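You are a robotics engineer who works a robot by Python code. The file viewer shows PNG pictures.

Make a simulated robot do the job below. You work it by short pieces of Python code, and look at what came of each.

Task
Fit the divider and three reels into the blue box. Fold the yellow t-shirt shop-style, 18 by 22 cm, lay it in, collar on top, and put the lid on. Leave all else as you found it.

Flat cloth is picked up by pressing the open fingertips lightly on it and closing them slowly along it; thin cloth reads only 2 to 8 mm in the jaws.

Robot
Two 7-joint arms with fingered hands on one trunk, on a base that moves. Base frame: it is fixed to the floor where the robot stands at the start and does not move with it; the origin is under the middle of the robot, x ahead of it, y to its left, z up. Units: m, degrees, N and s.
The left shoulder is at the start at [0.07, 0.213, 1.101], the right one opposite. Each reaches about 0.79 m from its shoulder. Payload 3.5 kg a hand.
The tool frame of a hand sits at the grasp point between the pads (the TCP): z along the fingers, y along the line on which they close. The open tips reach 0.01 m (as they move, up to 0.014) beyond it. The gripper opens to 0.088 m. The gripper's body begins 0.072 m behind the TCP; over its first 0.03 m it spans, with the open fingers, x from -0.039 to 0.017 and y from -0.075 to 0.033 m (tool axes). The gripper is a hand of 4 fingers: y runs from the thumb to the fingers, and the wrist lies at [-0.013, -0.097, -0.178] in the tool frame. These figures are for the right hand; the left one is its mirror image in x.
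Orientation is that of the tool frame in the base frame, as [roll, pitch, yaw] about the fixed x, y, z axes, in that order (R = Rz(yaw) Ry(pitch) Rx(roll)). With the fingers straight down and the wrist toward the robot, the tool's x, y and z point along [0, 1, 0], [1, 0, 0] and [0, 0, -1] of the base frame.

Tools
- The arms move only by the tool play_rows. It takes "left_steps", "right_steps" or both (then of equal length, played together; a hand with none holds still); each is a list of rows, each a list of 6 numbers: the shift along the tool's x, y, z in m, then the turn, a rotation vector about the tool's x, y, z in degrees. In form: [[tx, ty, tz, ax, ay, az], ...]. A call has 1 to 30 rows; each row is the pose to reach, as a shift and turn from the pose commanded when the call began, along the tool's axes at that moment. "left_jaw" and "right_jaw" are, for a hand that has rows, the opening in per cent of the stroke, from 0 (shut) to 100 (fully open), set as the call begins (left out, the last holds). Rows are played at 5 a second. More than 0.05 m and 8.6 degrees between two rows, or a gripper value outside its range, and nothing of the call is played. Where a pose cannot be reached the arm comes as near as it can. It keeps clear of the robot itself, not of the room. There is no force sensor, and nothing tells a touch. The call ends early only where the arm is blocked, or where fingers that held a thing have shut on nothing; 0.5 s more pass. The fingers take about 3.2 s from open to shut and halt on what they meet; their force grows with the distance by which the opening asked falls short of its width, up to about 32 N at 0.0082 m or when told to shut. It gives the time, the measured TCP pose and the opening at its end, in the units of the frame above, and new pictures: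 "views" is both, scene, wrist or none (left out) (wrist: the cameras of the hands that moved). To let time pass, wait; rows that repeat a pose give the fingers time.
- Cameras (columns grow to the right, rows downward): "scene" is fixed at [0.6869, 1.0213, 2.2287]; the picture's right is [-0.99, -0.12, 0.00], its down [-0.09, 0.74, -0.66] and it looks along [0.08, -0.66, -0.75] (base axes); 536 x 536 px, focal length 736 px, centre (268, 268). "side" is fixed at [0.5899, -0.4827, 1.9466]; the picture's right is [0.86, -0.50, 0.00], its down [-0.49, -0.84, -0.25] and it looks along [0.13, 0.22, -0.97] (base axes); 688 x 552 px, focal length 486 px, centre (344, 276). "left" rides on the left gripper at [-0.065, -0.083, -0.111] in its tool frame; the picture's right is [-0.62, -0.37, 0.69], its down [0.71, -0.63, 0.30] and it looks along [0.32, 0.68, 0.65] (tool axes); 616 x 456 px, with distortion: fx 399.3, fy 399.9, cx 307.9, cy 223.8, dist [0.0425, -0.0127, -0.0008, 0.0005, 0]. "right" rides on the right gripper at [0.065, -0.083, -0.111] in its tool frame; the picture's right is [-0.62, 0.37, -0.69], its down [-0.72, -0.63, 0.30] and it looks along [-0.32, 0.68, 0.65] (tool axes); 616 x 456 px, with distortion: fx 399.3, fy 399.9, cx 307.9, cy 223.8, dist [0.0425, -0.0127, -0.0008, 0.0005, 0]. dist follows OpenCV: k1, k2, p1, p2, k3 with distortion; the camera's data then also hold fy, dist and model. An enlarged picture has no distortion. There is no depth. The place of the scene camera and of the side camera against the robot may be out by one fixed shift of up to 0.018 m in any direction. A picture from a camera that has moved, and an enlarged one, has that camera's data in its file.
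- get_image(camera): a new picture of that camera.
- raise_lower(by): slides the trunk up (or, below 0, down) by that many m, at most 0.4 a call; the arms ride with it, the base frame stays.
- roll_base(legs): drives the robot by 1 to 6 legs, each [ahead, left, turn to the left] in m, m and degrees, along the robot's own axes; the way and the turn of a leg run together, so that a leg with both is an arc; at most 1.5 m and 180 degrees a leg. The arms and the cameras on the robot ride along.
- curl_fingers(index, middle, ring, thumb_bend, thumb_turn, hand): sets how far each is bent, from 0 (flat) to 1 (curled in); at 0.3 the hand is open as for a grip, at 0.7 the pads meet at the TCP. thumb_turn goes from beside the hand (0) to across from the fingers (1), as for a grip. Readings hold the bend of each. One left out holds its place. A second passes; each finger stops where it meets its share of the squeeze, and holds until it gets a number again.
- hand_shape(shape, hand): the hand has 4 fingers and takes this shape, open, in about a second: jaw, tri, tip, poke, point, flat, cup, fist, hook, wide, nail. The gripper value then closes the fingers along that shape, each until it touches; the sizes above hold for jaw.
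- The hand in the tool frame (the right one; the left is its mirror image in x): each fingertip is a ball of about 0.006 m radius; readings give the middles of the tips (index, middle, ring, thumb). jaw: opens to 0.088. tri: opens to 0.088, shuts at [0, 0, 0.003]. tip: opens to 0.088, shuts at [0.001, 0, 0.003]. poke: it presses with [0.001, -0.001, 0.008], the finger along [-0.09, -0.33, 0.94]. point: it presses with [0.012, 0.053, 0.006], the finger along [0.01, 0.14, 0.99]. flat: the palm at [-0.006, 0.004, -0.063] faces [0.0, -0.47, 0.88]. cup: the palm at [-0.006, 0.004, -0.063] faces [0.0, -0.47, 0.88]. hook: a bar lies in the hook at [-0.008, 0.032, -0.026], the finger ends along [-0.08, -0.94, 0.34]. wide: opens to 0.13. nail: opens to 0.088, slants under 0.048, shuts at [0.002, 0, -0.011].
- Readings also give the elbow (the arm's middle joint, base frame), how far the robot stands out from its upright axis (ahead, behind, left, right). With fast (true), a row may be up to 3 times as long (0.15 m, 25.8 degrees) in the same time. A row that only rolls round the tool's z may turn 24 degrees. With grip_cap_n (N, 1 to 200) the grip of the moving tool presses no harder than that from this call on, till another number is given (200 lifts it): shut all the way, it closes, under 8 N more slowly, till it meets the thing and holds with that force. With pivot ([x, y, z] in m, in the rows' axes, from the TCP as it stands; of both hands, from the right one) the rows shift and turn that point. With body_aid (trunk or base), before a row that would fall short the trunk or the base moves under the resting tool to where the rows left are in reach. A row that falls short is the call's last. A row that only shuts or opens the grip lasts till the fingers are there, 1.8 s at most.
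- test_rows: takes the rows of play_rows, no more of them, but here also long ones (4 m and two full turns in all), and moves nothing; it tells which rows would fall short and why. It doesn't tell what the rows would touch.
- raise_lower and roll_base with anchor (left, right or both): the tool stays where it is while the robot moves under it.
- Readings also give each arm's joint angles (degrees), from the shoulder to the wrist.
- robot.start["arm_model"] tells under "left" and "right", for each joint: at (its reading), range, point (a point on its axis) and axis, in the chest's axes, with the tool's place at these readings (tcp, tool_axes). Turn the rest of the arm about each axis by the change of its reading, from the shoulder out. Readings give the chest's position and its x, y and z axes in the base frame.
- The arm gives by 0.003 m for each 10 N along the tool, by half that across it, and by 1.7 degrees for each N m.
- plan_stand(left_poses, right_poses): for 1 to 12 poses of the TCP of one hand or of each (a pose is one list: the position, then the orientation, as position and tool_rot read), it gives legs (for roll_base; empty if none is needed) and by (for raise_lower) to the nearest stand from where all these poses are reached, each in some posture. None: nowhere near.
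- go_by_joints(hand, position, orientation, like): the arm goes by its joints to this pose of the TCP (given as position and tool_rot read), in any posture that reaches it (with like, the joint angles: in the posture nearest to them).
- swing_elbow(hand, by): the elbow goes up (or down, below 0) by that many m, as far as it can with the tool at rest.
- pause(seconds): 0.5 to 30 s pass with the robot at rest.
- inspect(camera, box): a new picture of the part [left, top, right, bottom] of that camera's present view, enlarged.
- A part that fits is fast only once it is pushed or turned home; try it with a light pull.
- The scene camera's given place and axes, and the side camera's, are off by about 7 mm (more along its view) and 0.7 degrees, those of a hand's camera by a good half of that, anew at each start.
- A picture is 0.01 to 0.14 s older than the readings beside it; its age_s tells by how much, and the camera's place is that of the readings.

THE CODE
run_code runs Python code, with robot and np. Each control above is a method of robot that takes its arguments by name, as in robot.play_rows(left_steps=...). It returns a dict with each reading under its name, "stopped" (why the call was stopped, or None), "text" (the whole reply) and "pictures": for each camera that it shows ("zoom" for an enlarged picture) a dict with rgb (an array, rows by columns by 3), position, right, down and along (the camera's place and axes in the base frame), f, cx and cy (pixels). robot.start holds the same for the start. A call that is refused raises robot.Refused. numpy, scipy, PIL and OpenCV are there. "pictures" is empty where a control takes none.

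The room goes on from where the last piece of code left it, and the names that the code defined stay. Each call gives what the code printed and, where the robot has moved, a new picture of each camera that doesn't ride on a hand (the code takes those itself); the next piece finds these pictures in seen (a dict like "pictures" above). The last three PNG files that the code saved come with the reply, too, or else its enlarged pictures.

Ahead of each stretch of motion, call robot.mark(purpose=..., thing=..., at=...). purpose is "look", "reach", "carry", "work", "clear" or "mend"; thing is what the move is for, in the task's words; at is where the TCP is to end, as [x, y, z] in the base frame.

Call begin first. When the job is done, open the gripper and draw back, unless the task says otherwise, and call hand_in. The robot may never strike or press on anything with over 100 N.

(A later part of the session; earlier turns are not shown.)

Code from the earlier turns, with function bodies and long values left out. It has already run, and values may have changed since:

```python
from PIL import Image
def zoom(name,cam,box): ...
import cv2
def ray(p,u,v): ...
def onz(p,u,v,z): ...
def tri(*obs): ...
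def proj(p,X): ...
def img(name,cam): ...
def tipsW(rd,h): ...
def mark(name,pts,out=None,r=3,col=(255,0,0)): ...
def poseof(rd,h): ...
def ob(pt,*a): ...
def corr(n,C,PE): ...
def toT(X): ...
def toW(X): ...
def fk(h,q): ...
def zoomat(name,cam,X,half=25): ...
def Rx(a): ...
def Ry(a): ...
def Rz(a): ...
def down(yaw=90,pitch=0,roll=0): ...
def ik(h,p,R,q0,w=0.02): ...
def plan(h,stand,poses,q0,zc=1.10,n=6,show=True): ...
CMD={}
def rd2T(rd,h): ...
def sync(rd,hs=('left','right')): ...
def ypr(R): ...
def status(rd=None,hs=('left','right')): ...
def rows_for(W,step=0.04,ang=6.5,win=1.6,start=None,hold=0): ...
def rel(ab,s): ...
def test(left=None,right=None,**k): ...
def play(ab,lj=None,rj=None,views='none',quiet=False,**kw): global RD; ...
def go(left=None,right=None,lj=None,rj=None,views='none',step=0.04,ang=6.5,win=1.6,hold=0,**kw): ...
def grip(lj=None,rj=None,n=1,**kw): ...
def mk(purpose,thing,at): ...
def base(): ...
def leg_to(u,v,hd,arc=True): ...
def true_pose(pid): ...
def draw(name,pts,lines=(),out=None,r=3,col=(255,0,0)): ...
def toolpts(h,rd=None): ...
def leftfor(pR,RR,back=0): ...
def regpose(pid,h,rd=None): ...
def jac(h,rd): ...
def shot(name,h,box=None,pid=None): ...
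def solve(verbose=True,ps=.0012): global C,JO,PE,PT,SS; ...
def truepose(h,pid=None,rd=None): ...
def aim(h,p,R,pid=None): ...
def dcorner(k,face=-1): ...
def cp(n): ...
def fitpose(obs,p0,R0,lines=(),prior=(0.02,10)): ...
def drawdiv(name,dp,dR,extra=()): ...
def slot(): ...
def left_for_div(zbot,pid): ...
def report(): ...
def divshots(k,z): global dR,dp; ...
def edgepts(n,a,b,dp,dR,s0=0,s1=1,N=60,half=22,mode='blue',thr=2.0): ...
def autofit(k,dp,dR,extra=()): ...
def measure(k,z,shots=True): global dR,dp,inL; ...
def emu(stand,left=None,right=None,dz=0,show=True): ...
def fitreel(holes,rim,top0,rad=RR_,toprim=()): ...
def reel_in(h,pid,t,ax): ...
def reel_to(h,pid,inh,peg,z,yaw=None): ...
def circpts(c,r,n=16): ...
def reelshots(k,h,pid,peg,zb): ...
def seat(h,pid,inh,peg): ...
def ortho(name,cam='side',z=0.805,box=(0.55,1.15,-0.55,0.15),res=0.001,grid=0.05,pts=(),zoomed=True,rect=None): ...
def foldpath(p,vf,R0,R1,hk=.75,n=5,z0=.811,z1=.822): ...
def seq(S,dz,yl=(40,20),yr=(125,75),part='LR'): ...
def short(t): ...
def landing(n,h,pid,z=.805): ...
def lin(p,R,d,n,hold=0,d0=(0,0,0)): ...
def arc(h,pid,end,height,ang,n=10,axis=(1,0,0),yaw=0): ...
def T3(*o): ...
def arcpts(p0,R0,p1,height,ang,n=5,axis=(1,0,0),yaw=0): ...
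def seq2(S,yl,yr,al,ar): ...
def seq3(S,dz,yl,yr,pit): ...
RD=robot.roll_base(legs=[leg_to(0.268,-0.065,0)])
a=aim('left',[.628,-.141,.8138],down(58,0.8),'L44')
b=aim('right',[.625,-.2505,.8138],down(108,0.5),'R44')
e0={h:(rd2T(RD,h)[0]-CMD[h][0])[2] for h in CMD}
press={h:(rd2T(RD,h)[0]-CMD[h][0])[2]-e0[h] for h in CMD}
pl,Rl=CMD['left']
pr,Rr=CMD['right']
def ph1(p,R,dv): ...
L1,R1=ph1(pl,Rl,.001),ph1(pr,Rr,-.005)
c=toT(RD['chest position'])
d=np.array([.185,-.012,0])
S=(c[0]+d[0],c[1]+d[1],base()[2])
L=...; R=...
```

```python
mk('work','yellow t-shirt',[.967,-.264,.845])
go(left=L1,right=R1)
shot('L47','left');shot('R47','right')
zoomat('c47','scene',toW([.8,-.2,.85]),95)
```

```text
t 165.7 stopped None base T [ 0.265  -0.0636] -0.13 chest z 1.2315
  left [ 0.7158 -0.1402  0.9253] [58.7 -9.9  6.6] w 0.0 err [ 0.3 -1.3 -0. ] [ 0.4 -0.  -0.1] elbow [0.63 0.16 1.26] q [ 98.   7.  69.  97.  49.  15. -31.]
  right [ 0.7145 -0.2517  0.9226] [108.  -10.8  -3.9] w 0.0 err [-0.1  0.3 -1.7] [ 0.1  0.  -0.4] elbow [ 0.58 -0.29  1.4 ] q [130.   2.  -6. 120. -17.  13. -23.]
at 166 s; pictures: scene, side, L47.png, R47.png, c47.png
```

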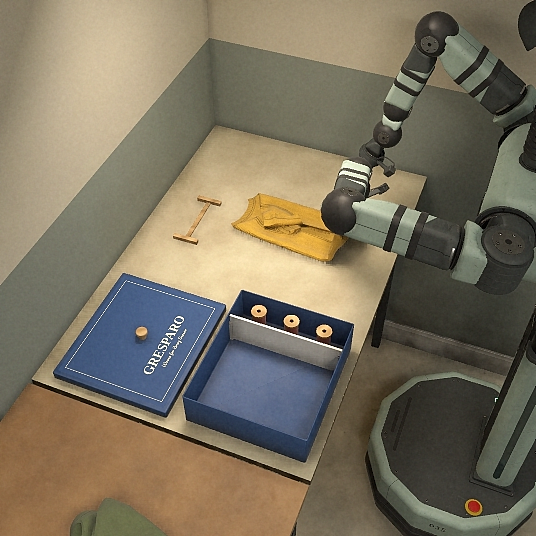

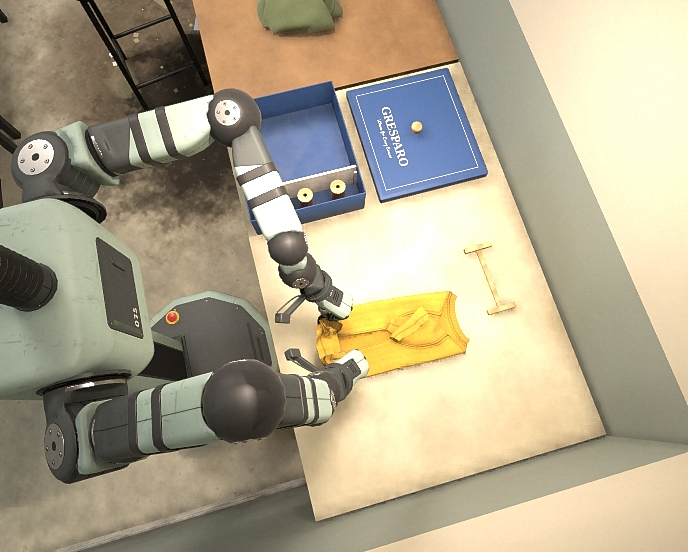

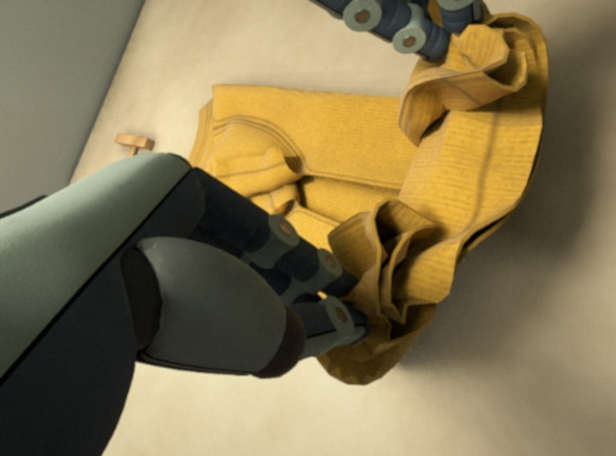

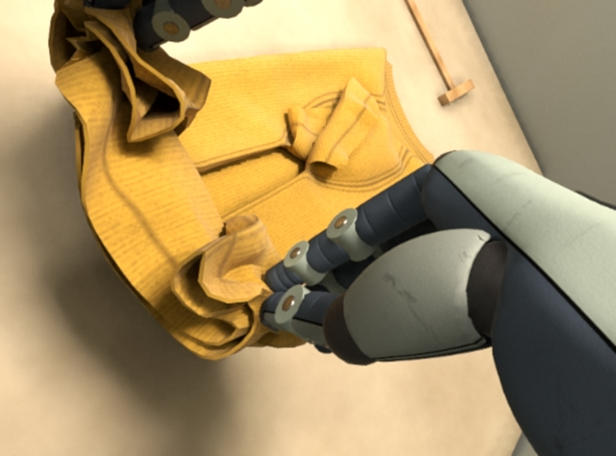

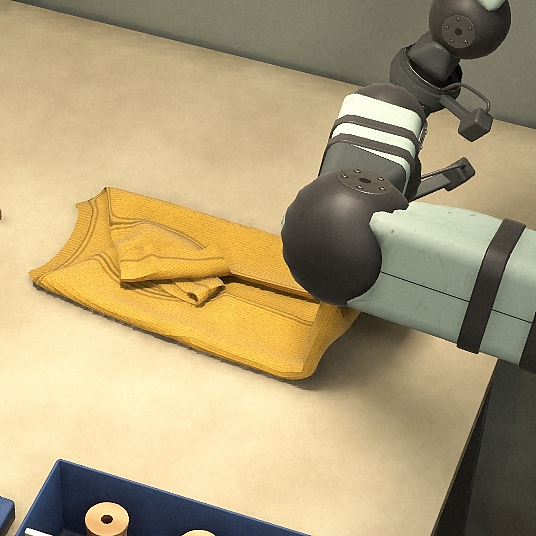

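```python
RD=robot.roll_base(legs=[[0.175,-0.010,0]]);sync(RD);status()
shot('L48','left')
ortho('o15',box=(0.55,1.10,-0.4,0.0),res=.0007,z=.812)
zoomat('c48','scene',toW([.88,-.2,.85]),75)
```

```text
t 167.7 stopped None base T [ 0.4371 -0.0767] -0.33 chest z 1.2316
  left [ 0.8841 -0.1522  0.9267] [58.5 -9.8  6.6] w 0.0 err [0. 0. 0.] [0. 0. 0.] elbow [0.8  0.14 1.26] q [ 98.   7.  69.  97.  49.  15. -31.]
  right [ 0.8825 -0.2641  0.9243] [108.  -10.6  -3.8] w 0.0 err [0. 0. 0.] [0. 0. 0.] elbow [ 0.75 -0.3   1.4 ] q [130.   2.  -6. 120. -17.  13. -23.]
at 168 s; pictures: scene, side, L48.png, o15.png, c48.png
```

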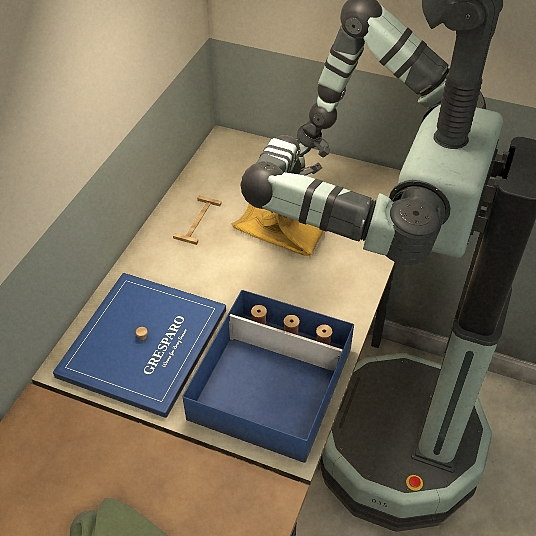

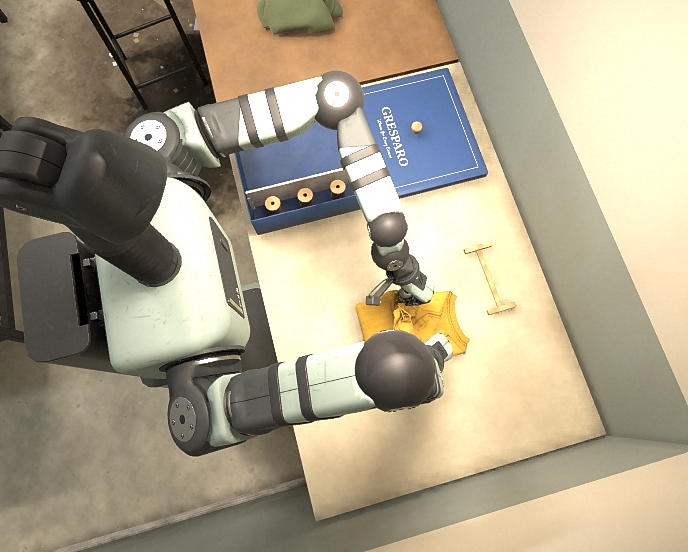

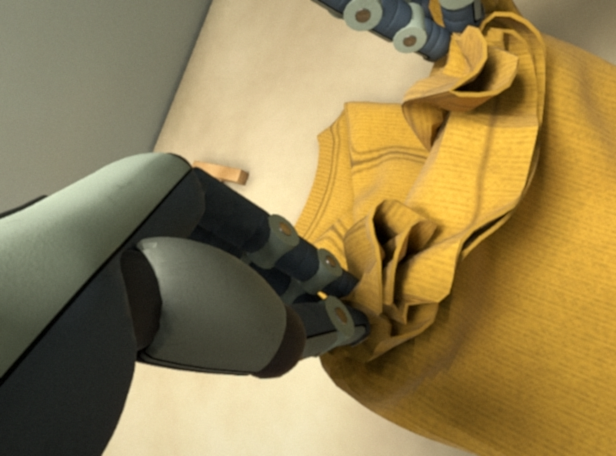

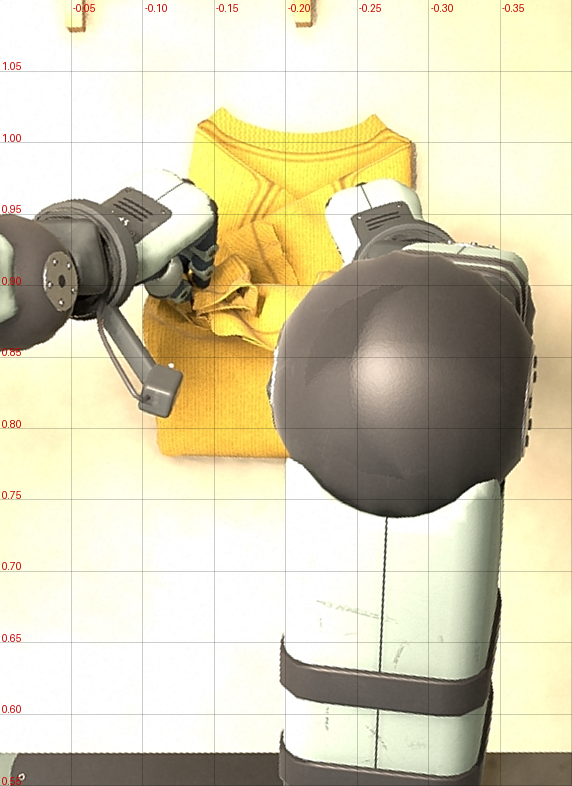

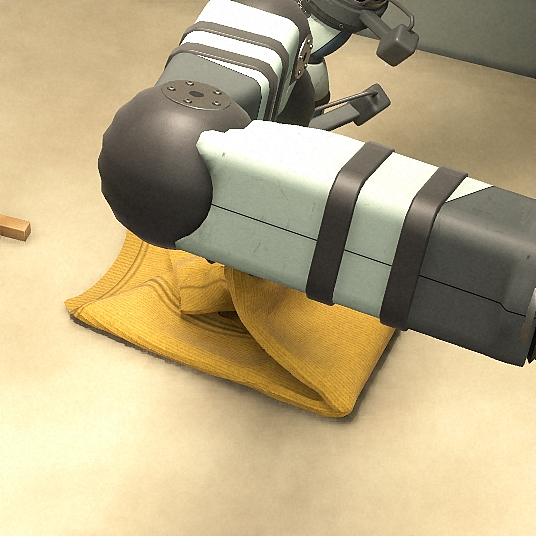

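```python
for pit in(38,30):
    L=[([.93,-.152,.895],Ry(12+(pit-12)*.55)@Rl,.02),([.965,-.151,.846],Ry(pit)@Rl,.015)]
    R=[([.93,-.265,.895],Ry(12+(pit-12)*.55)@Rr,.02),([.963,-.267,.846],Ry(pit)@Rr,.015)]
    r=test(left=L+[([.98,-.151,.84],Ry(pit)@Rl)],right=R+[([.978,-.267,.84],Ry(pit)@Rr)])
    if 'every row' in r['text']: break
if 'every row' in r['text']:
    go(left=L,right=R)
    shot('L49','left');shot('R49','right')
    ortho('o16',box=(0.7,1.10,-0.4,0.0),res=.0007,z=.812)
```

```text
9 rows; left hand would fall short: row 9 (row 9: the arm is stretched; short by 0.011 m and 0.0 degrees; the last pose is in reach with the trunk moved by -0.05 m; with body_aid the robot looks for a place from which the rows are in reach)
left fingertips at the last pose, as now bent (base frame): [[0.907, -0.401, 0.836], [0.917, -0.389, 0.832], [0.925, -0.378, 0.831], [0.906, -0.388, 0.841]]
right fingertips at the last pose, as now bent (base frame): [[0.881, -0.5, 0.835], [0.88, -0.515, 0.833], [0.879, -0.53, 0.836], [0.874, -0.507, 0.84]]
9 rows; every row is in reach
left fingertips at the last pose, as now bent (base frame): [[0.908, -0.401, 0.836], [0.918, -0.389, 0.833], [0.926, -0.378, 0.832], [0.905, -0.388, 0.84]]
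right fingertips at the last pose, as now bent (base frame): [[0.882, -0.5, 0.835], [0.881, -0.515, 0.833], [0.879, -0.53, 0.836], [0.874, -0.507, 0.839]]
t 171.3 stopped None base T [ 0.4373 -0.0767] -0.33 chest z 1.2315
  left [ 0.9673 -0.151   0.8457] [ 61.8 -25.5  15.7] w 0.0 err [ 2.3  0.  -0.3] [ 0.1 -0.3 -0.1] elbow [0.79 0.05 1.18] q [ 84. -12.  56.  38.  44. -28. -52.]
  right [ 0.9653 -0.2671  0.8448] [106.4 -28.2  -9.3] w 0.0 err [ 2.3 -0.1 -1.2] [ 0.   0.1 -0. ] elbow [ 0.8  -0.31  1.28] q [105.   3.  -3.  75. -15. -24. -13.]
at 171 s; pictures: scene, side, L49.png, R49.png, o16.png
```

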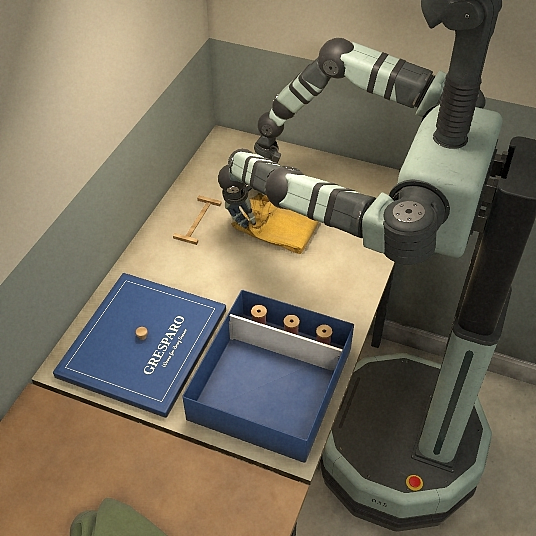

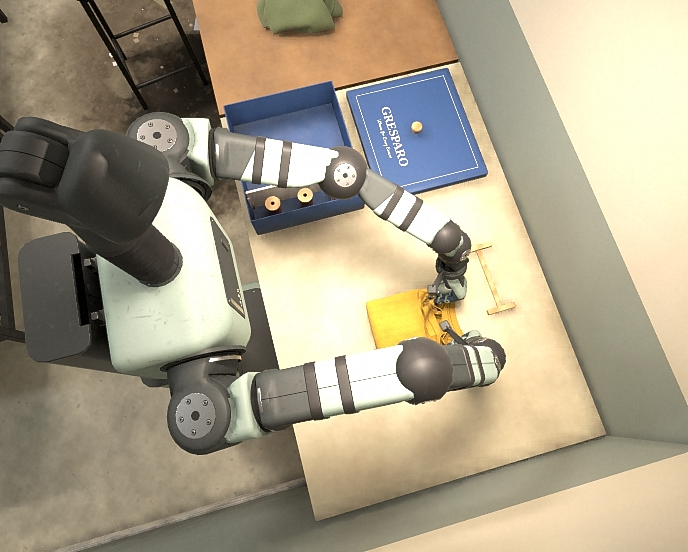

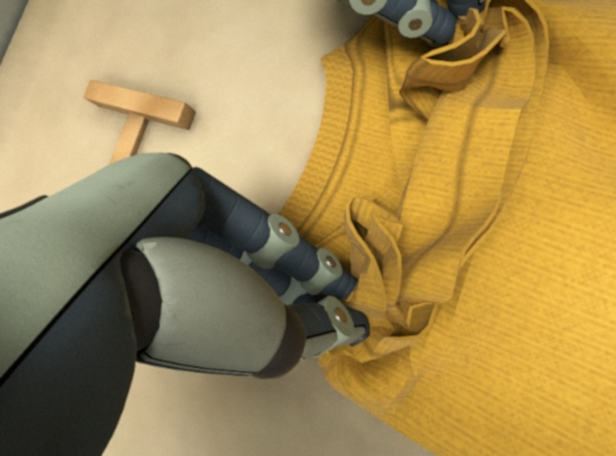

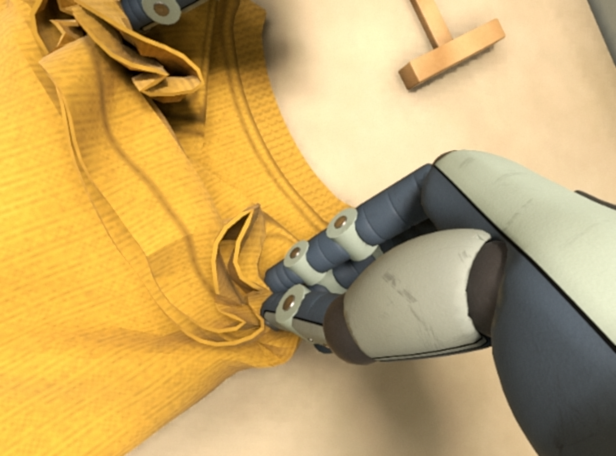

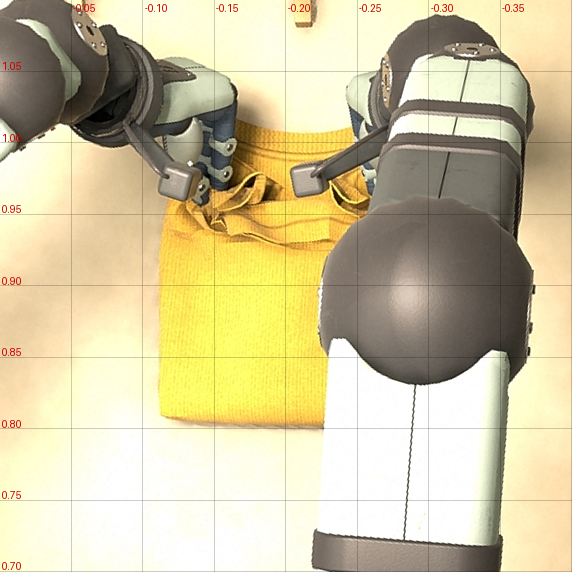

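```python
pl,_=CMD['left'];pr,_=CMD['right']
def rel_(p,R0,dv): return [(p+[0,0,.001],Ry(26)@R0,.002),(p+[.042,dv*.3,.004],Ry(12)@R0,.012),(p+[.045,dv*.5,.04],Ry(5)@R0,.02),(p+[-.03,dv,.075],R0,.03)]
L,R=rel_(pl,Rl,.02),rel_(pr,Rr,-.02)
L[0]=(L[0][0]+[0,0,.004],L[0][1],.002);R[0]=(R[0][0]+[0,0,.004],R[0][1],.002)
r=test(left=L,right=R)
if 'every row' in r['text']:
    mk('clear','yellow t-shirt',R[-1][0])
    go(left=L,right=R,lj=45,rj=45,win=1.4)
    shot('L50','left');shot('R50','right')
    ortho('o17',box=(0.7,1.10,-0.4,0.0),res=.0007,z=.815)
```

```text
13 rows; every row is in reach
left fingertips at the last pose, as now bent (base frame): [[0.871, -0.37, 0.916], [0.882, -0.359, 0.917], [0.89, -0.348, 0.919], [0.867, -0.358, 0.917]]
right fingertips at the last pose, as now bent (base frame): [[0.836, -0.509, 0.916], [0.836, -0.524, 0.916], [0.832, -0.538, 0.92], [0.826, -0.515, 0.917]]
t 175.1 stopped None base T [ 0.4373 -0.0767] -0.33 chest z 1.2299
  left [ 0.9362 -0.1312  0.9199] [58.2  0.4  0.5] w 0.0396 err [ 1.2 -0.2 -1.1] [0.2 0.  0.1] elbow [0.8  0.16 1.26] q [ 98.   9.  63.  98.  41.  26. -38.]
  right [ 0.9351 -0.2871  0.9204] [108.9   0.6  -0.1] w 0.0384 err [ 2.1 -0.1 -0.6] [0.1 0.  0.1] elbow [ 0.76 -0.33  1.38] q [126.   6.  -9. 116. -22.  23. -31.]
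at 175 s; pictures: scene, side, L50.png, R50.png, o17.png
```

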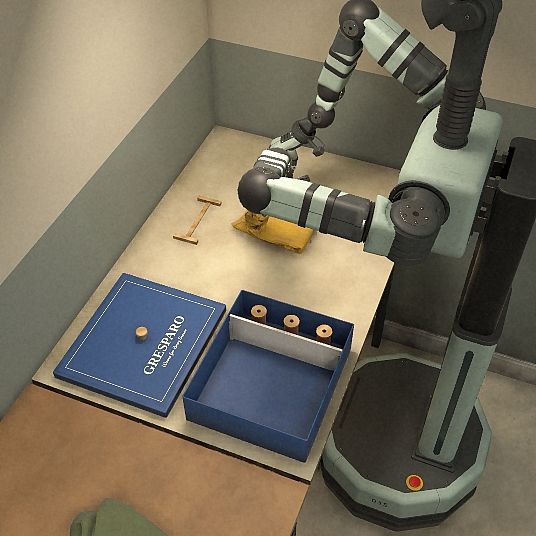

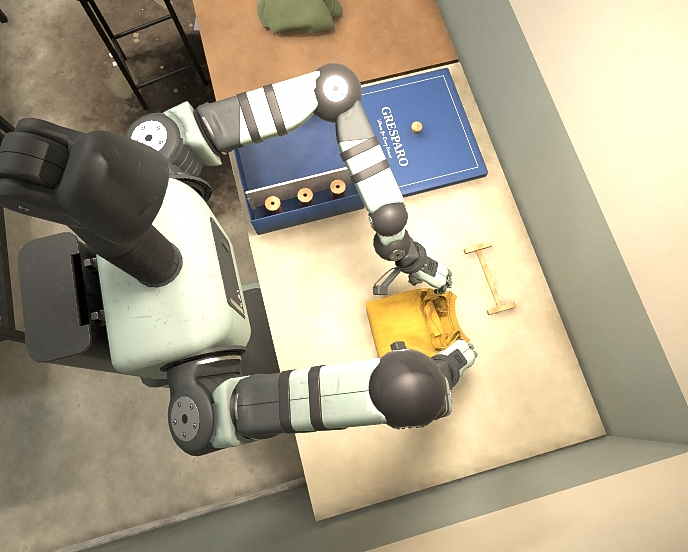

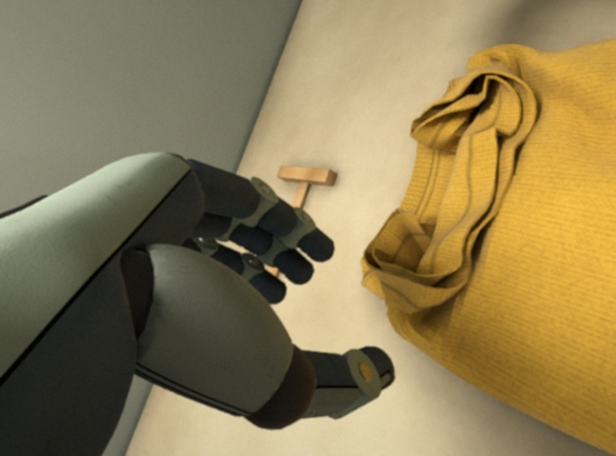

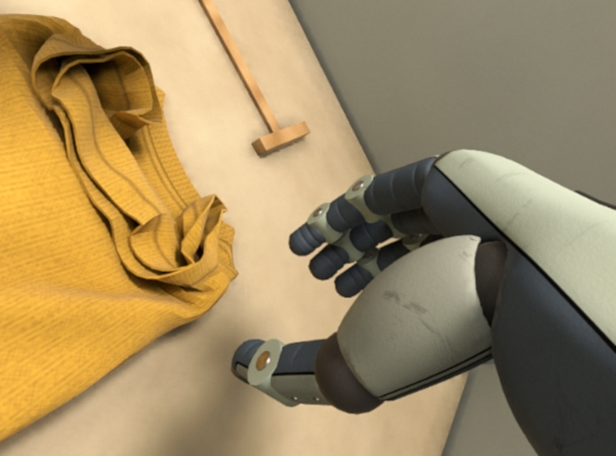

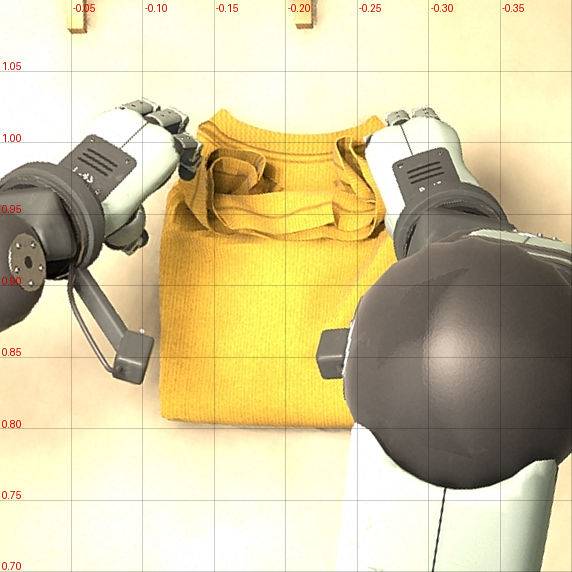

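```python
shot('L50a','left',[330,30,616,350],'L50');shot('R50a','right',[0,0,300,340],'R50')
zoomat('s50','side',toW([.965,-.2,.84]),42)
```

```text
at 175 s; pictures: L50a.png, R50a.png, s50.png
```

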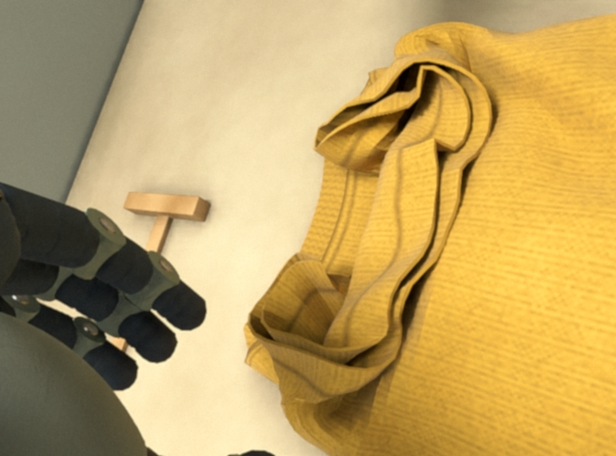

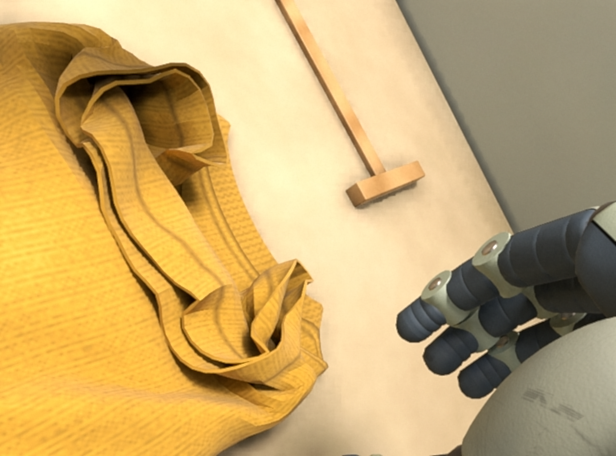

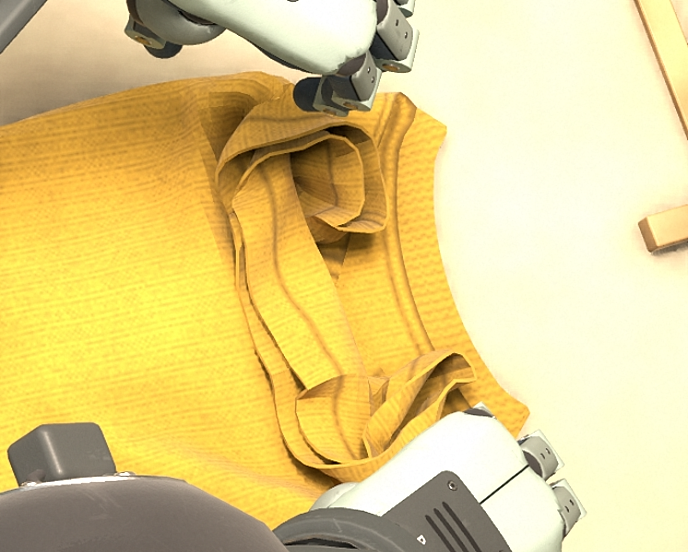

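```python
print('inner edge kink R',T3(('L50a',436,139),('R50a',197,299),('s50',306,391)))
print('inner edge kink L',T3(('L50a',389,329),('R50a',81,125),('s50',233,207)))
print('right ruffle tip',T3(('L50a',315,147),('R50a',297,261),('s50',462,353)))
print('right inner kink',T3(('L50a',421,67),('R50a',263,352),('s50',369,455)))
print('left ruffle tip',T3(('L50a',297,254),('R50a',224,160),('s50',384,228)))
print('left outer bulge',T3(('L50a',300,401),('R50a',58,90),('s50',217,170)))
print('collar tip L',T3(('L50a',246,361),('R50a',229,121),('s50',447,128)))
for n,uv in(('s50',(243,300)),('s50',(262,365)),('s50',(290,450))):
    print([toT(onz(cp(n),*uv,z)) for z in(.84,.85)])
```

```text
inner edge kink R (array([ 0.9378, -0.2359,  0.8458]), [0.0002, 0.0007, 0.0008])
inner edge kink L (array([ 0.9325, -0.1669,  0.8463]), [0.0007, 0.0007, 0.001])
right ruffle tip (array([ 0.9965, -0.2372,  0.8359]), [0.0007, 0.0012, 0.0008])
right inner kink (array([ 0.951 , -0.2637,  0.8473]), [0.0006, 0.001, 0.0004])
left ruffle tip (array([ 0.9827, -0.1875,  0.8416]), [0.0006, 0.0012, 0.0012])
left outer bulge (array([ 0.9381, -0.1462,  0.8481]), [0.0181, 0.0084, 0.0101])
collar tip L (array([ 1.0346, -0.146 ,  0.7895]), [0.0075, 0.0053, 0.0063])
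[array([ 0.9275, -0.1997,  0.84  ]), array([ 0.9253, -0.2009,  0.85  ])]
[array([ 0.9269, -0.2234,  0.84  ]), array([ 0.9247, -0.2244,  0.85  ])]
[array([ 0.9271, -0.2544,  0.84  ]), array([ 0.925, -0.255,  0.85 ])]
at 175 s; pictures: none, as the robot has not moved
```

```python
print(T3(('L50a',463,168),('R50a',158,300),('s50',262,362)),T3(('L50a',401,326),('R50a',83,146),('s50',233,225)),T3(('L50a',490,105),('R50a',182,366),('s50',292,455)))
# dense stereo of the two hand cameras over the packet: height map by plane sweep
def heightmap(names,box,zs,res=.002,win=7):
    u0,u1,v0,v1=box;U=np.arange(u1,u0,-res/2);V=np.arange(v1,v0,-res/2);UU,VV=np.meshgrid(U,V,indexing='ij');cps=[cp(n) for n in names];S=[]
    G=[]
    for p in cps:
        g=p['rgb'].astype('float32').mean(2);G.append(g-cv2.GaussianBlur(g,(0,0),6))
    for z in zs:
        W=[]
        for p,g in zip(cps,G):
            X=toW(np.stack([UU,VV,np.full_like(UU,z)],-1))-p['position'];zz=X@p['along'];x=(X@p['right'])/zz;y=(X@p['down'])/zz
            if p.get('dist') is not None:
                r2=x*x+y*y;s=1+p['dist'][0]*r2+p['dist'][1]*r2*r2;x=x*s;y=y*s
            W.append(cv2.remap(g,(p['cx']+p['f']*x-.5).astype('float32'),(p['cy']+p.get('fy',p['f'])*y-.5).astype('float32'),cv2.INTER_LINEAR))
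        b=lambda a:cv2.GaussianBlur(a,(0,0),win);sc=0
        for i in range(len(W)):
            for j in range(i): sc=sc+b(W[i]*W[j])/np.sqrt(b(W[i]**2)*b(W[j]**2)+1e-3)
        S.append(sc)
    S=np.array(S);return U,V,np.array(zs)[S.argmax(0)],S.max(0)
U,V,Hm,Q=heightmap(['L50a','R50a','s50'],(0.86,1.02,-0.30,-0.11),np.arange(.805,.865,.001),win=5)
print('   v',V[10::15].round(3))
for i in range(5,len(U),10): print(U[i].round(3),(Hm[i,10::15]*1000).round().astype(int),Q[i,10::15].round(1))
```

```text
(array([ 0.9268, -0.2263,  0.8428]), [0.0001, 0.0035, 0.0036]) (array([ 0.933 , -0.1709,  0.8381]), [0.0013, 0.0012, 0.002]) (array([ 0.9285, -0.2548,  0.8329]), [0.0009, 0.0015, 0.0009])
   v [-0.12  -0.135 -0.15  -0.165 -0.18  -0.195 -0.21  -0.225 -0.24  -0.255 -0.27  -0.285]
1.015 [829 810 844 835 831 806 805 805 826 834 811 813] [0.3 0.3 0.4 0.6 0.6 1.  2.6 2.  1.1 0.6 0.6 0.7]
1.005 [832 838 842 842 833 805 805 805 836 837 812 815] [0.5 0.4 0.4 0.8 0.9 1.4 2.7 2.  1.1 0.6 0.3 0.6]
0.995 [832 834 851 842 834 805 805 806 843 823 853 815] [0.2 0.4 1.  0.9 1.1 2.  2.7 2.  0.8 0.5 0.4 0.7]
0.985 [844 836 854 851 842 806 806 806 845 823 814 815] [0.5 0.2 1.7 1.2 1.  1.4 2.4 1.7 1.2 0.5 0.5 0.2]
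0.975 [836 836 855 843 850 819 840 817 846 843 814 813] [0.6 0.6 2.  1.1 1.  0.4 0.9 0.3 1.2 1.6 0.4 0.1]
0.965 [837 837 852 838 834 833 830 836 832 842 844 855] [1.  0.8 1.3 1.6 1.1 0.6 0.9 0.2 1.  1.8 0.8 0.3]
0.955 [834 840 849 838 834 834 838 841 833 841 845 856] [1.4 1.  2.2 1.4 1.8 1.3 1.1 1.5 0.7 1.1 0.8 0.5]
0.945 [834 841 848 846 846 838 840 842 843 834 843 847] [1.2 1.7 2.1 1.5 1.  1.4 2.4 2.1 0.9 1.3 0.3 0.5]
0.935 [843 836 841 844 847 842 840 840 832 834 839 848] [0.5 1.5 1.4 0.8 1.7 1.6 2.5 2.2 1.3 2.  0.9 0.5]
0.925 [830 830 838 839 845 841 839 838 831 830 831 842] [0.3 0.6 1.3 1.7 1.7 1.7 2.2 2.1 1.7 2.1 0.9 0.7]
0.915 [828 827 827 839 839 839 837 836 831 830 838 845] [0.1 0.7 0.4 0.7 1.5 1.6 1.7 1.8 1.1 1.4 0.5 0.6]
0.905 [858 824 826 849 838 839 838 835 833 839 836 845] [0.  0.5 0.7 0.3 1.4 2.2 1.6 1.1 1.  0.8 0.3 0.2]
0.895 [861 825 825 856 859 839 839 837 829 839 852 835] [0.  0.3 0.7 0.3 0.6 1.4 1.5 1.2 1.  0.9 0.3 0.2]
0.885 [863 856 825 828 834 837 838 841 844 839 852 845] [0.  0.1 0.7 0.5 0.4 0.6 1.1 1.2 0.6 0.3 0.2 0. ]
0.875 [861 856 825 854 834 855 838 841 844 846 857 805] [ 0.   0.   0.5  0.4  0.4  0.3  0.4  0.4  0.2  0.1 -0.  -0. ]
0.865 [805 837 825 846 861 855 859 853 843 864 864 855] [0.  0.  0.2 0.1 0.2 0.1 0.  0.1 0.1 0.1 0.  0. ]
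at 175 s; pictures: none, as the robot has not moved
```

```python
status()
```

```text
t 175.1 stopped None base T [ 0.4373 -0.0767] -0.33 chest z 1.2299
  left [ 0.9362 -0.1312  0.9199] [58.2  0.4  0.5] w 0.0396 err [ 1.2 -0.2 -1.1] [0.2 0.  0.1] elbow [0.8  0.16 1.26] q [ 98.   9.  63.  98.  41.  26. -38.]
  right [ 0.9351 -0.2871  0.9204] [108.9   0.6  -0.1] w 0.0384 err [ 2.1 -0.1 -0.6] [0.1 0.  0.1] elbow [ 0.76 -0.33  1.38] q [126.   6.  -9. 116. -22.  23. -31.]
at 175 s; pictures: none, as the robot has not moved
```

```python
zoomat('k1','side',toW([0.92,-0.2,0.83]),half=75)
zoomat('k2','scene',toW([0.92,-0.2,0.83]),half=60)
shot('k3','left',pid='k3')
shot('k4','right',pid='k4')
import os
print([f for f in os.listdir('.') if f.startswith('k')], os.getcwd())
a=[Image.open(n+'.png').convert('RGB') for n in('k3','k4')]
o=Image.new('RGB',(a[0].width*2,a[0].height));o.paste(a[0],(0,0));o.paste(a[1],(a[0].width,0));o.save('k34.png')
Image.open('k1.png').save('k1.png');Image.open('k2.png').save('k2.png')
```

```text
['k1.png', 'k3.png', 'k4.png', 'k37c.png', 'k37s.png', 'k2.png'] /workdir/runs/start0
at 175 s; pictures: k34.png, k1.png, k2.png
```

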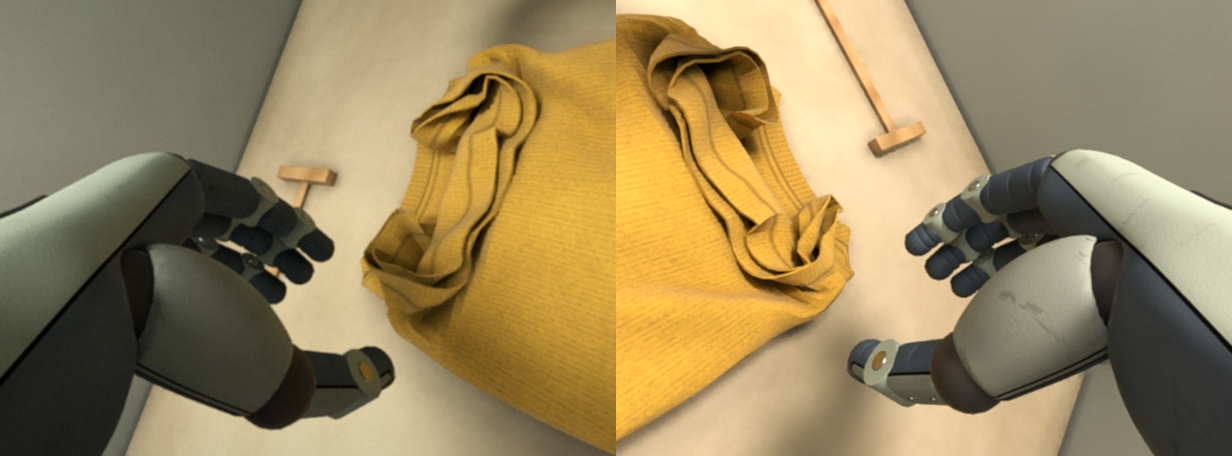

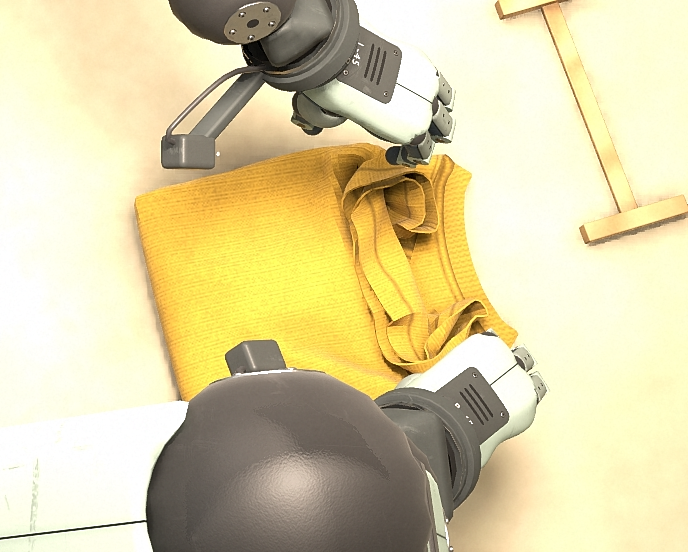

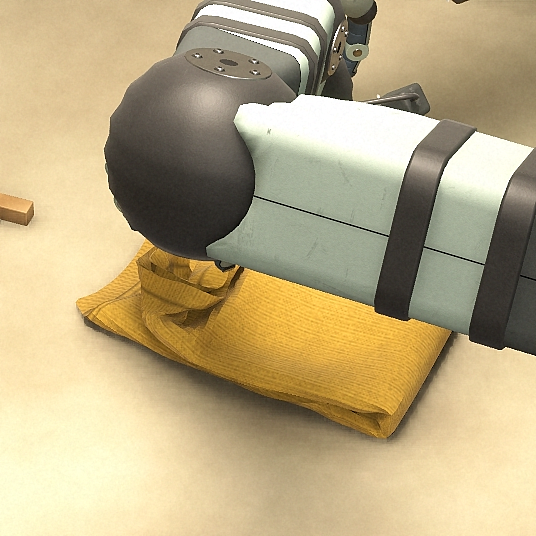

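```python
import matplotlib
```

```text
Traceback (most recent call last):
  File "code108", line 2, in <module>
    import matplotlib
ModuleNotFoundError: No module named 'matplotlib'
at 175 s; pictures: none, as the robot has not moved
```

```python
U,V,Hh,Sc=heightmap(['k3','k4'],(0.88,1.04,-0.31,-0.10),np.arange(0.80,0.865,0.001),win=5)
np.set_printoptions(linewidth=220)
print('     ',' '.join('%4d'%round(v*1000) for v in V[::10]))
for i in range(0,len(U),8): print('%.3f'%U[i],' '.join(('%4d'%round((Hh[i,j]-0.802)*1000) if Sc[i,j]>0.55 else '   .') for j in range(0,len(V),10)))
Rs=down(0,2.5,5)
q=plan('left',base(),[((0.905,-0.205,0.88),Rs),((0.905,-0.205,0.838),Rs),((1.02,-0.205,0.838),Rs),((1.02,-0.205,0.88),Rs)],RD['left_joint angles'],zc=1.23)
```

```text
-100 -110 -120 -130 -140 -150 -160 -170 -180 -190 -200 -210 -220 -230 -240 -250 -260 -270 -280 -290 -300
1.040    3    .    .    .    .    4    5    5   61    4    .    1   28    .    .    .    2    2   -2    2    7
1.032    .    .    .    .    .    8   11   12   61    2   -2   -2    .    .    .    .    9    7    2    1    2
1.024    .    .    .    .    .    .   17   19   16   11    5   -2   -2    .    .    .   18   10    6    1    1
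1.016    .    .    .    .    .    .   28   25   26   20   14    4   -2    .   31   31   28   10   10    7    4
1.008    .    .    .    .    .    .   36   37   30   29   21   11    4   35   37   37   34   11   19   12   10
1.000    .    .    .   34   43   44   44   45   34   35   28    4   11   36   38   39    .    .    .   12   12
0.992    .    .    .   33   50   51   48   43   37   38    4   17   11    .   41   41    .    .    .    .    .
0.984    .    .    .   31    .   53   51   41   39    .    5   33   11    .   43   42    .    .    .    .    .
0.976    .    .    .   35    .   53   53   43    .    .    .   47    .    .   44   42   41    .    .    .   49
0.968    .    .    .   35    .    .    .    .    .    .    .   27    .    .   24   42   40    .    .    .   53
0.960    .    .    .   36    .    .   39   33   34    .    .   35    .    .    .    .   40   46    .    .    .
0.952    .    .   32    .    .   48   47   38   38   35   38   38   39    .    .   29    .    .    .    .    .
0.944    .    .    .    .   39   47   46   44   42   39   38   39   42   42    .   33    .    .    .    .    .
0.936    .    .    .    .   39    .    .   45   41   40   39   41   41   43    .   35    .    .    .    .    .
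0.928    .    .    .    .   38    .   37   40   40   39   39   41   41   32   27   34   33    .    .    .    .
0.920    .    .    .    .    .   37   37   41   38   38   37   43   41   32   29   32   31    .    .   62    .
0.912    .    .    .    .    .    .    .   52   37   38   37   45   43    .    .   35    .    .   62   62    .
0.904    .    .    .    .    .    .    .    .    .   37   37    .    .    .    .    .    .    .    .    .    .
0.896    .    .    .    .    .    .    .    .    .    .    .    .    .    .    .    .    .    .    .    .    .
0.888    .    .    .    .    .    .    .    .    .    .    .    .    .    .    .    .    .    .    .    .    .
0.880    .    .    .    .    .    .    .    .    .    .    .    .    .    .    .    .    .    .    .    .    .
left [ 0.905 -0.205  0.88 ] q [ 93.  -0.  52.  78.  13. -11. -93.] err 0.000 elbow [0.8  0.11 1.23] wrist [ 0.88 -0.06  1.11]
left [ 0.905 -0.205  0.838] q [ 87.  -2.  50.  72.  11. -11. -96.] err 0.000 elbow [0.8 0.1 1.2] wrist [ 0.88 -0.06  1.07]
left [ 1.02  -0.205  0.838] q [ 71. -20.  35.  11.   0. -46. -88.] err 0.016 elbow [0.76 0.02 1.12] wrist [ 0.95 -0.06  1.04]
left [ 1.02  -0.205  0.88 ] q [ 79. -18.  36.  19.  -0. -47. -84.] err 0.013 elbow [0.77 0.03 1.16] wrist [ 0.96 -0.07  1.08]
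at 175 s; pictures: none, as the robot has not moved
```

```python
LW=[((0.915,-0.165,0.915),down(30,0,3)),((0.898,-0.205,0.875),down(3,2.5,6)),((0.90,-0.205,0.839),down(3,2.5,6)),((0.96,-0.205,0.840),down(3,2.5,14)),((1.02,-0.205,0.838),down(5,2.5,25)),((1.03,-0.2,0.88),down(10,2.5,28))]
q=plan('left',base(),LW,RD['left_joint angles'],zc=1.23)
RW=[((0.80,-0.30,0.93),down(112,10,0))]
q=plan('right',base(),RW,RD['right_joint angles'],zc=1.23)
emu(base(),left=LW)
emu(base(),right=RW)
print(truepose('left','k3')[0]-CMD['left'][0],truepose('right','k4')[0]-CMD['right'][0])
for st in [(0.30,-0.06,0),(0.33,-0.06,0),(0.437,-0.077,0)]:
  for pit in (20,35):
    print(st,pit)
    plan('left',st,[((0.82,-0.145,0.82),down(70,pit,0))],RD['left_joint angles'],zc=1.23)
    plan('right',st,[((0.82,-0.26,0.82),down(105,pit,0))],RD['right_joint angles'],zc=1.23)
```

```text
left [ 0.915 -0.165  0.915] q [ 98.   7.  59.  93.  28.  11. -67.] err 0.000 elbow [0.8  0.15 1.26] wrist [ 0.86 -0.04  1.15]
left [ 0.898 -0.205  0.875] q [ 93.   1.  53.  81.  14.  -4. -92.] err 0.000 elbow [0.8  0.12 1.23] wrist [ 0.87 -0.06  1.1 ]
left [ 0.9   -0.205  0.839] q [ 88.  -1.  51.  75.  12.  -5. -95.] err 0.000 elbow [0.8  0.11 1.2 ] wrist [ 0.87 -0.06  1.07]
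left [ 0.96  -0.205  0.84 ] q [ 86.  -4.  49.  64.  10.  -7. -99.] err 0.000 elbow [0.8  0.09 1.19] wrist [ 0.9  -0.06  1.06]
left [ 1.02  -0.205  0.838] q [  83.   -8.   47.   52.    6.   -4. -104.] err 0.000 elbow [0.79 0.07 1.17] wrist [ 0.92 -0.06  1.05]
left [ 1.03 -0.2   0.88] q [  89.   -6.   49.   61.   11.    5. -100.] err 0.000 elbow [0.8  0.08 1.21] wrist [ 0.91 -0.07  1.09]
right [ 0.8  -0.3   0.93] q [112.  12. -32. 141. -81.  38. -88.] err 0.008 elbow [ 0.78 -0.37  1.32] wrist [ 0.67 -0.42  1.13]
[ 0.4373 -0.0767 -0.33  ] every row is in reach
[ 0.4373 -0.0767 -0.33  ] every row is in reach
Traceback (most recent call last):
  File "code110", line 8, in <module>
    print(truepose('left','k3')[0]-CMD['left'][0],truepose('right','k4')[0]-CMD['right'][0])
          ~~~~~~~~^^^^^^^^^^^^^
  File "code20", line 5, in truepose
    if pid: e=e+PE[pid]-PINFO[pid][1]@JO[h]
                ~~^^^^^
KeyError: 'k3'
at 175 s; pictures: scene, side
```

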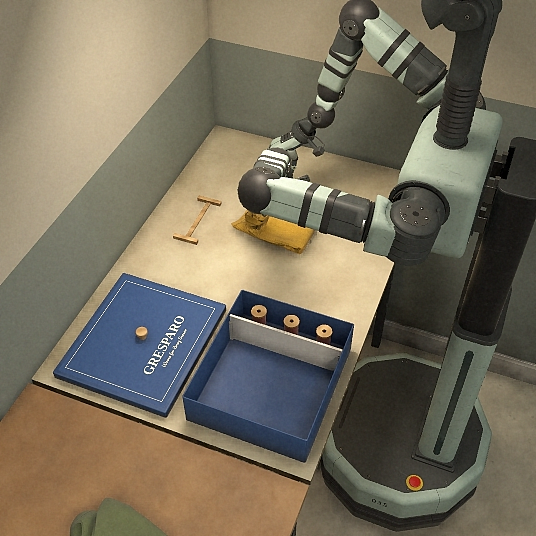

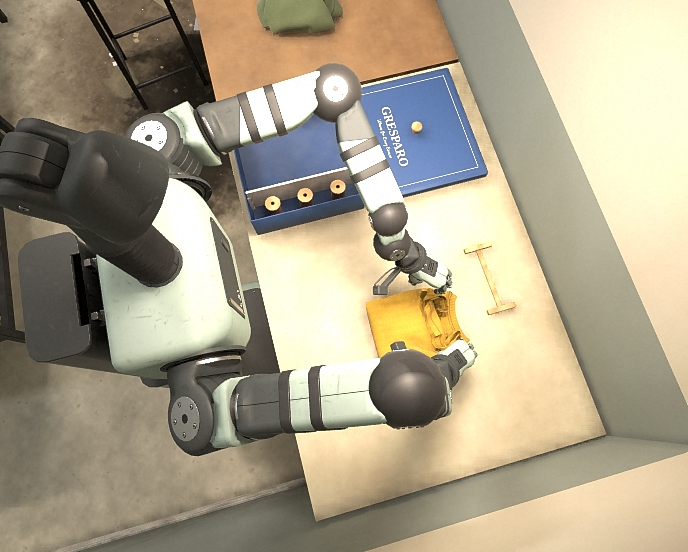

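```python
for p in [(0.87,-0.335,0.91),(0.89,-0.335,0.91)]:
    q=plan('right',base(),[(p,down(109,0,0))],RD['right_joint angles'],zc=1.23)
print(truepose('left')[0]-CMD['left'][0],truepose('right')[0]-CMD['right'][0])
for st in [(0.26,-0.06,0),(0.31,-0.06,0),(0.437,-0.077,0)]:
  for pit in (20,35):
    print(st,pit)
    plan('left',st,[((0.82,-0.145,0.82),down(70,pit,0))],RD['left_joint angles'],zc=1.23)
    plan('right',st,[((0.82,-0.26,0.82),down(105,pit,0))],RD['right_joint angles'],zc=1.23)
print([ (j['range']) for j in robot.start['arm_model']['right']['joints']] if 'joints' in robot.start['arm_model']['right'] else robot.start['arm_model']['right'])
```

```text
right [ 0.87  -0.335  0.91 ] q [126.  16. -17. 124. -32.  26. -48.] err 0.000 elbow [ 0.75 -0.38  1.37] wrist [ 0.77 -0.41  1.15]
right [ 0.89  -0.335  0.91 ] q [125.  14. -16. 120. -30.  24. -44.] err 0.000 elbow [ 0.75 -0.37  1.37] wrist [ 0.79 -0.41  1.15]
[ 0.0018  0.0006 -0.0047] [ 0.001  -0.0024 -0.0026]
(0.26, -0.06, 0) 20
left [ 0.82  -0.145  0.82 ] q [ 80.  -3.  48.  73.  11.  46. -45.] err 0.000 elbow [0.61 0.12 1.16] wrist [ 0.67 -0.04  1.01]
right [ 0.82 -0.26  0.82] q [ 96.  11.  -4.  91. -34.  45. -37.] err 0.000 elbow [ 0.62 -0.33  1.23] wrist [ 0.66 -0.35  1.02]
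(0.26, -0.06, 0) 35
left [ 0.82  -0.145  0.82 ] q [ 78.  -8.  31.  72. -11.  60. -46.] err 0.000 elbow [0.61 0.1  1.15] wrist [ 0.65 -0.02  0.96]
right [ 0.82 -0.26  0.82] q [ 84.  12.  -7.  83. -61.  58. -56.] err 0.000 elbow [ 0.61 -0.34  1.17] wrist [ 0.64 -0.38  0.95]
(0.31, -0.06, 0) 20
left [ 0.82  -0.145  0.82 ] q [ 81.  -3.  47.  85.  14.  55. -40.] err 0.000 elbow [0.67 0.12 1.17] wrist [ 0.69 -0.04  1.01]
right [ 0.82 -0.26  0.82] q [ 96.  12.  -7. 101. -45.  52. -49.] err 0.000 elbow [ 0.67 -0.33  1.23] wrist [ 0.67 -0.36  1.01]
(0.31, -0.06, 0) 35
left [ 0.82  -0.145  0.82 ] q [ 81. -11.  28.  83.  -7.  70. -39.] err 0.000 elbow [0.66 0.08 1.16] wrist [ 0.66 -0.03  0.97]
right [ 0.82 -0.26  0.82] q [ 80.  16.  -6.  90. -81.  59. -79.] err 0.000 elbow [ 0.65 -0.35  1.15] wrist [ 0.63 -0.39  0.93]
(0.437, -0.077, 0) 20
left [ 0.82  -0.145  0.82 ] q [ 76.  -2.  50. 106.  34.  80. -23.] err 0.000 elbow [0.79 0.11 1.14] wrist [ 0.71 -0.06  1.02]
right [ 0.82 -0.26  0.82] q [  75.   37.   12.  120.  -81.   50. -117.] err 0.000 elbow [ 0.73 -0.46  1.14] wrist [ 0.64 -0.37  0.96]
(0.437, -0.077, 0) 35
left [ 0.82  -0.145  0.82 ] q [ 78. -14.  31. 103.  14.  95. -22.] err 0.000 elbow [0.78 0.05 1.15] wrist [ 0.69 -0.05  0.97]
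right [ 0.82 -0.26  0.82] q [  44.   51.   47.  113.  -81.   27. -137.] err 0.000 elbow [ 0.63 -0.5   1.07] wrist [ 0.59 -0.36  0.91]
{'at': [157.61, -2.31, -80.15, 123.34, -65.66, -21.01, -33.06], 'range': [[-66.0, 170.0], [-23.0, 147.0], [-147.0, 147.0], [2.0, 144.0], [-84.0, 84.0], [-115.0, 115.0], [-172.0, 172.0]], 'point': [[0.0676, -0.1441, 0.0005], [0.0676, -0.2115, 0.0006], [0.1011, -0.2079, 0.0824], [0.1843, -0.2278, 0.2726], [0.1822, -0.4297, 0.177], [0.2402, -0.4437, 0.1361], [0.2733, -0.4436, 0.0922]], 'axis': [[0.0, -1.0, 0.0012], [0.9254, -0.0005, -0.3789], [0.3786, 0.0415, 0.9246], [0.9092, 0.1704, -0.3799], [-0.4116, 0.5064, -0.7577], [-0.4323, -0.8404, -0.3269], [0.6014, 0.0014, -0.7989]], 'slides': [False, False, False, False, False, False, False], 'tcp': [0.337, -0.4309, -0.0418], 'tool_axes': [[-0.0042, 1.0, -0.0014], [1.0, 0.0042, -0.0005], [-0.0005, -0.0014, -1.0]]}
at 175 s; pictures: none, as the robot has not moved
```

```python
mk('reach','yellow t-shirt hem',(0.893,-0.205,0.85))
Rr=down(109,0,0)
L=[((0.91,-0.16,0.912),down(30,0,3)),((0.893,-0.205,0.875),down(3,2.5,6)),((0.893,-0.205,0.852),down(3,2.5,6),0.02)]
Rw=[((0.89,-0.335,0.915),Rr),((0.885,-0.34,0.91),Rr),((0.885,-0.34,0.91),Rr)]
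test(left=L,right=Rw)
go(left=L,right=Rw,lj=100)
print(truepose('left')[0],[toT(x).round(4) for x in tipsW(RD,'left')])
shot('k5','left');shot('k6','right');zoomat('k7','scene',toW([0.92,-0.2,0.84]),half=50)
a=[Image.open(n+'.png').convert('RGB') for n in('k5','k6')]
o=Image.new('RGB',(a[0].width*2,a[0].height));o.paste(a[0],(0,0));o.paste(a[1],(a[0].width,0));o.save('k56.png')
```

```text
12 rows; every row is in reach
left fingertips at the last pose, as now bent (base frame): [[0.805, -0.449, 0.849], [0.818, -0.453, 0.85], [0.831, -0.455, 0.855], [0.82, -0.4, 0.848]]
right fingertips at the last pose, as now bent (base frame): [[0.798, -0.547, 0.905], [0.799, -0.561, 0.906], [0.8, -0.575, 0.909], [0.745, -0.556, 0.906]]
t 177.8 stopped None base T [ 0.4373 -0.0767] -0.33 chest z 1.2323
  left [ 0.8945 -0.2059  0.8512] [ 3.3  2.6 -6. ] w 0.0829 err [ 1.5 -0.9 -0.8] [-0.1 -0.  -0. ] elbow [0.81 0.12 1.21] q [ 89.   1.  53.  81.  13.  -2. -94.]
  right [ 0.8872 -0.3401  0.9098] [108.9  -0.4  -0.2] w 0.0384 err [ 2.2 -0.1 -0.2] [ 0.1  0.4 -0.1] elbow [ 0.75 -0.38  1.37] q [126.  15. -17. 121. -31.  24. -46.]
[ 0.8944 -0.2055  0.8469] [array([ 0.8925, -0.2559,  0.851 ]), array([ 0.9076, -0.2555,  0.85  ]), array([ 0.9213, -0.2562,  0.8545]), array([ 0.892 , -0.1567,  0.8483])]
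at 178 s; pictures: scene, side, k6.png, k7.png, k56.png
```

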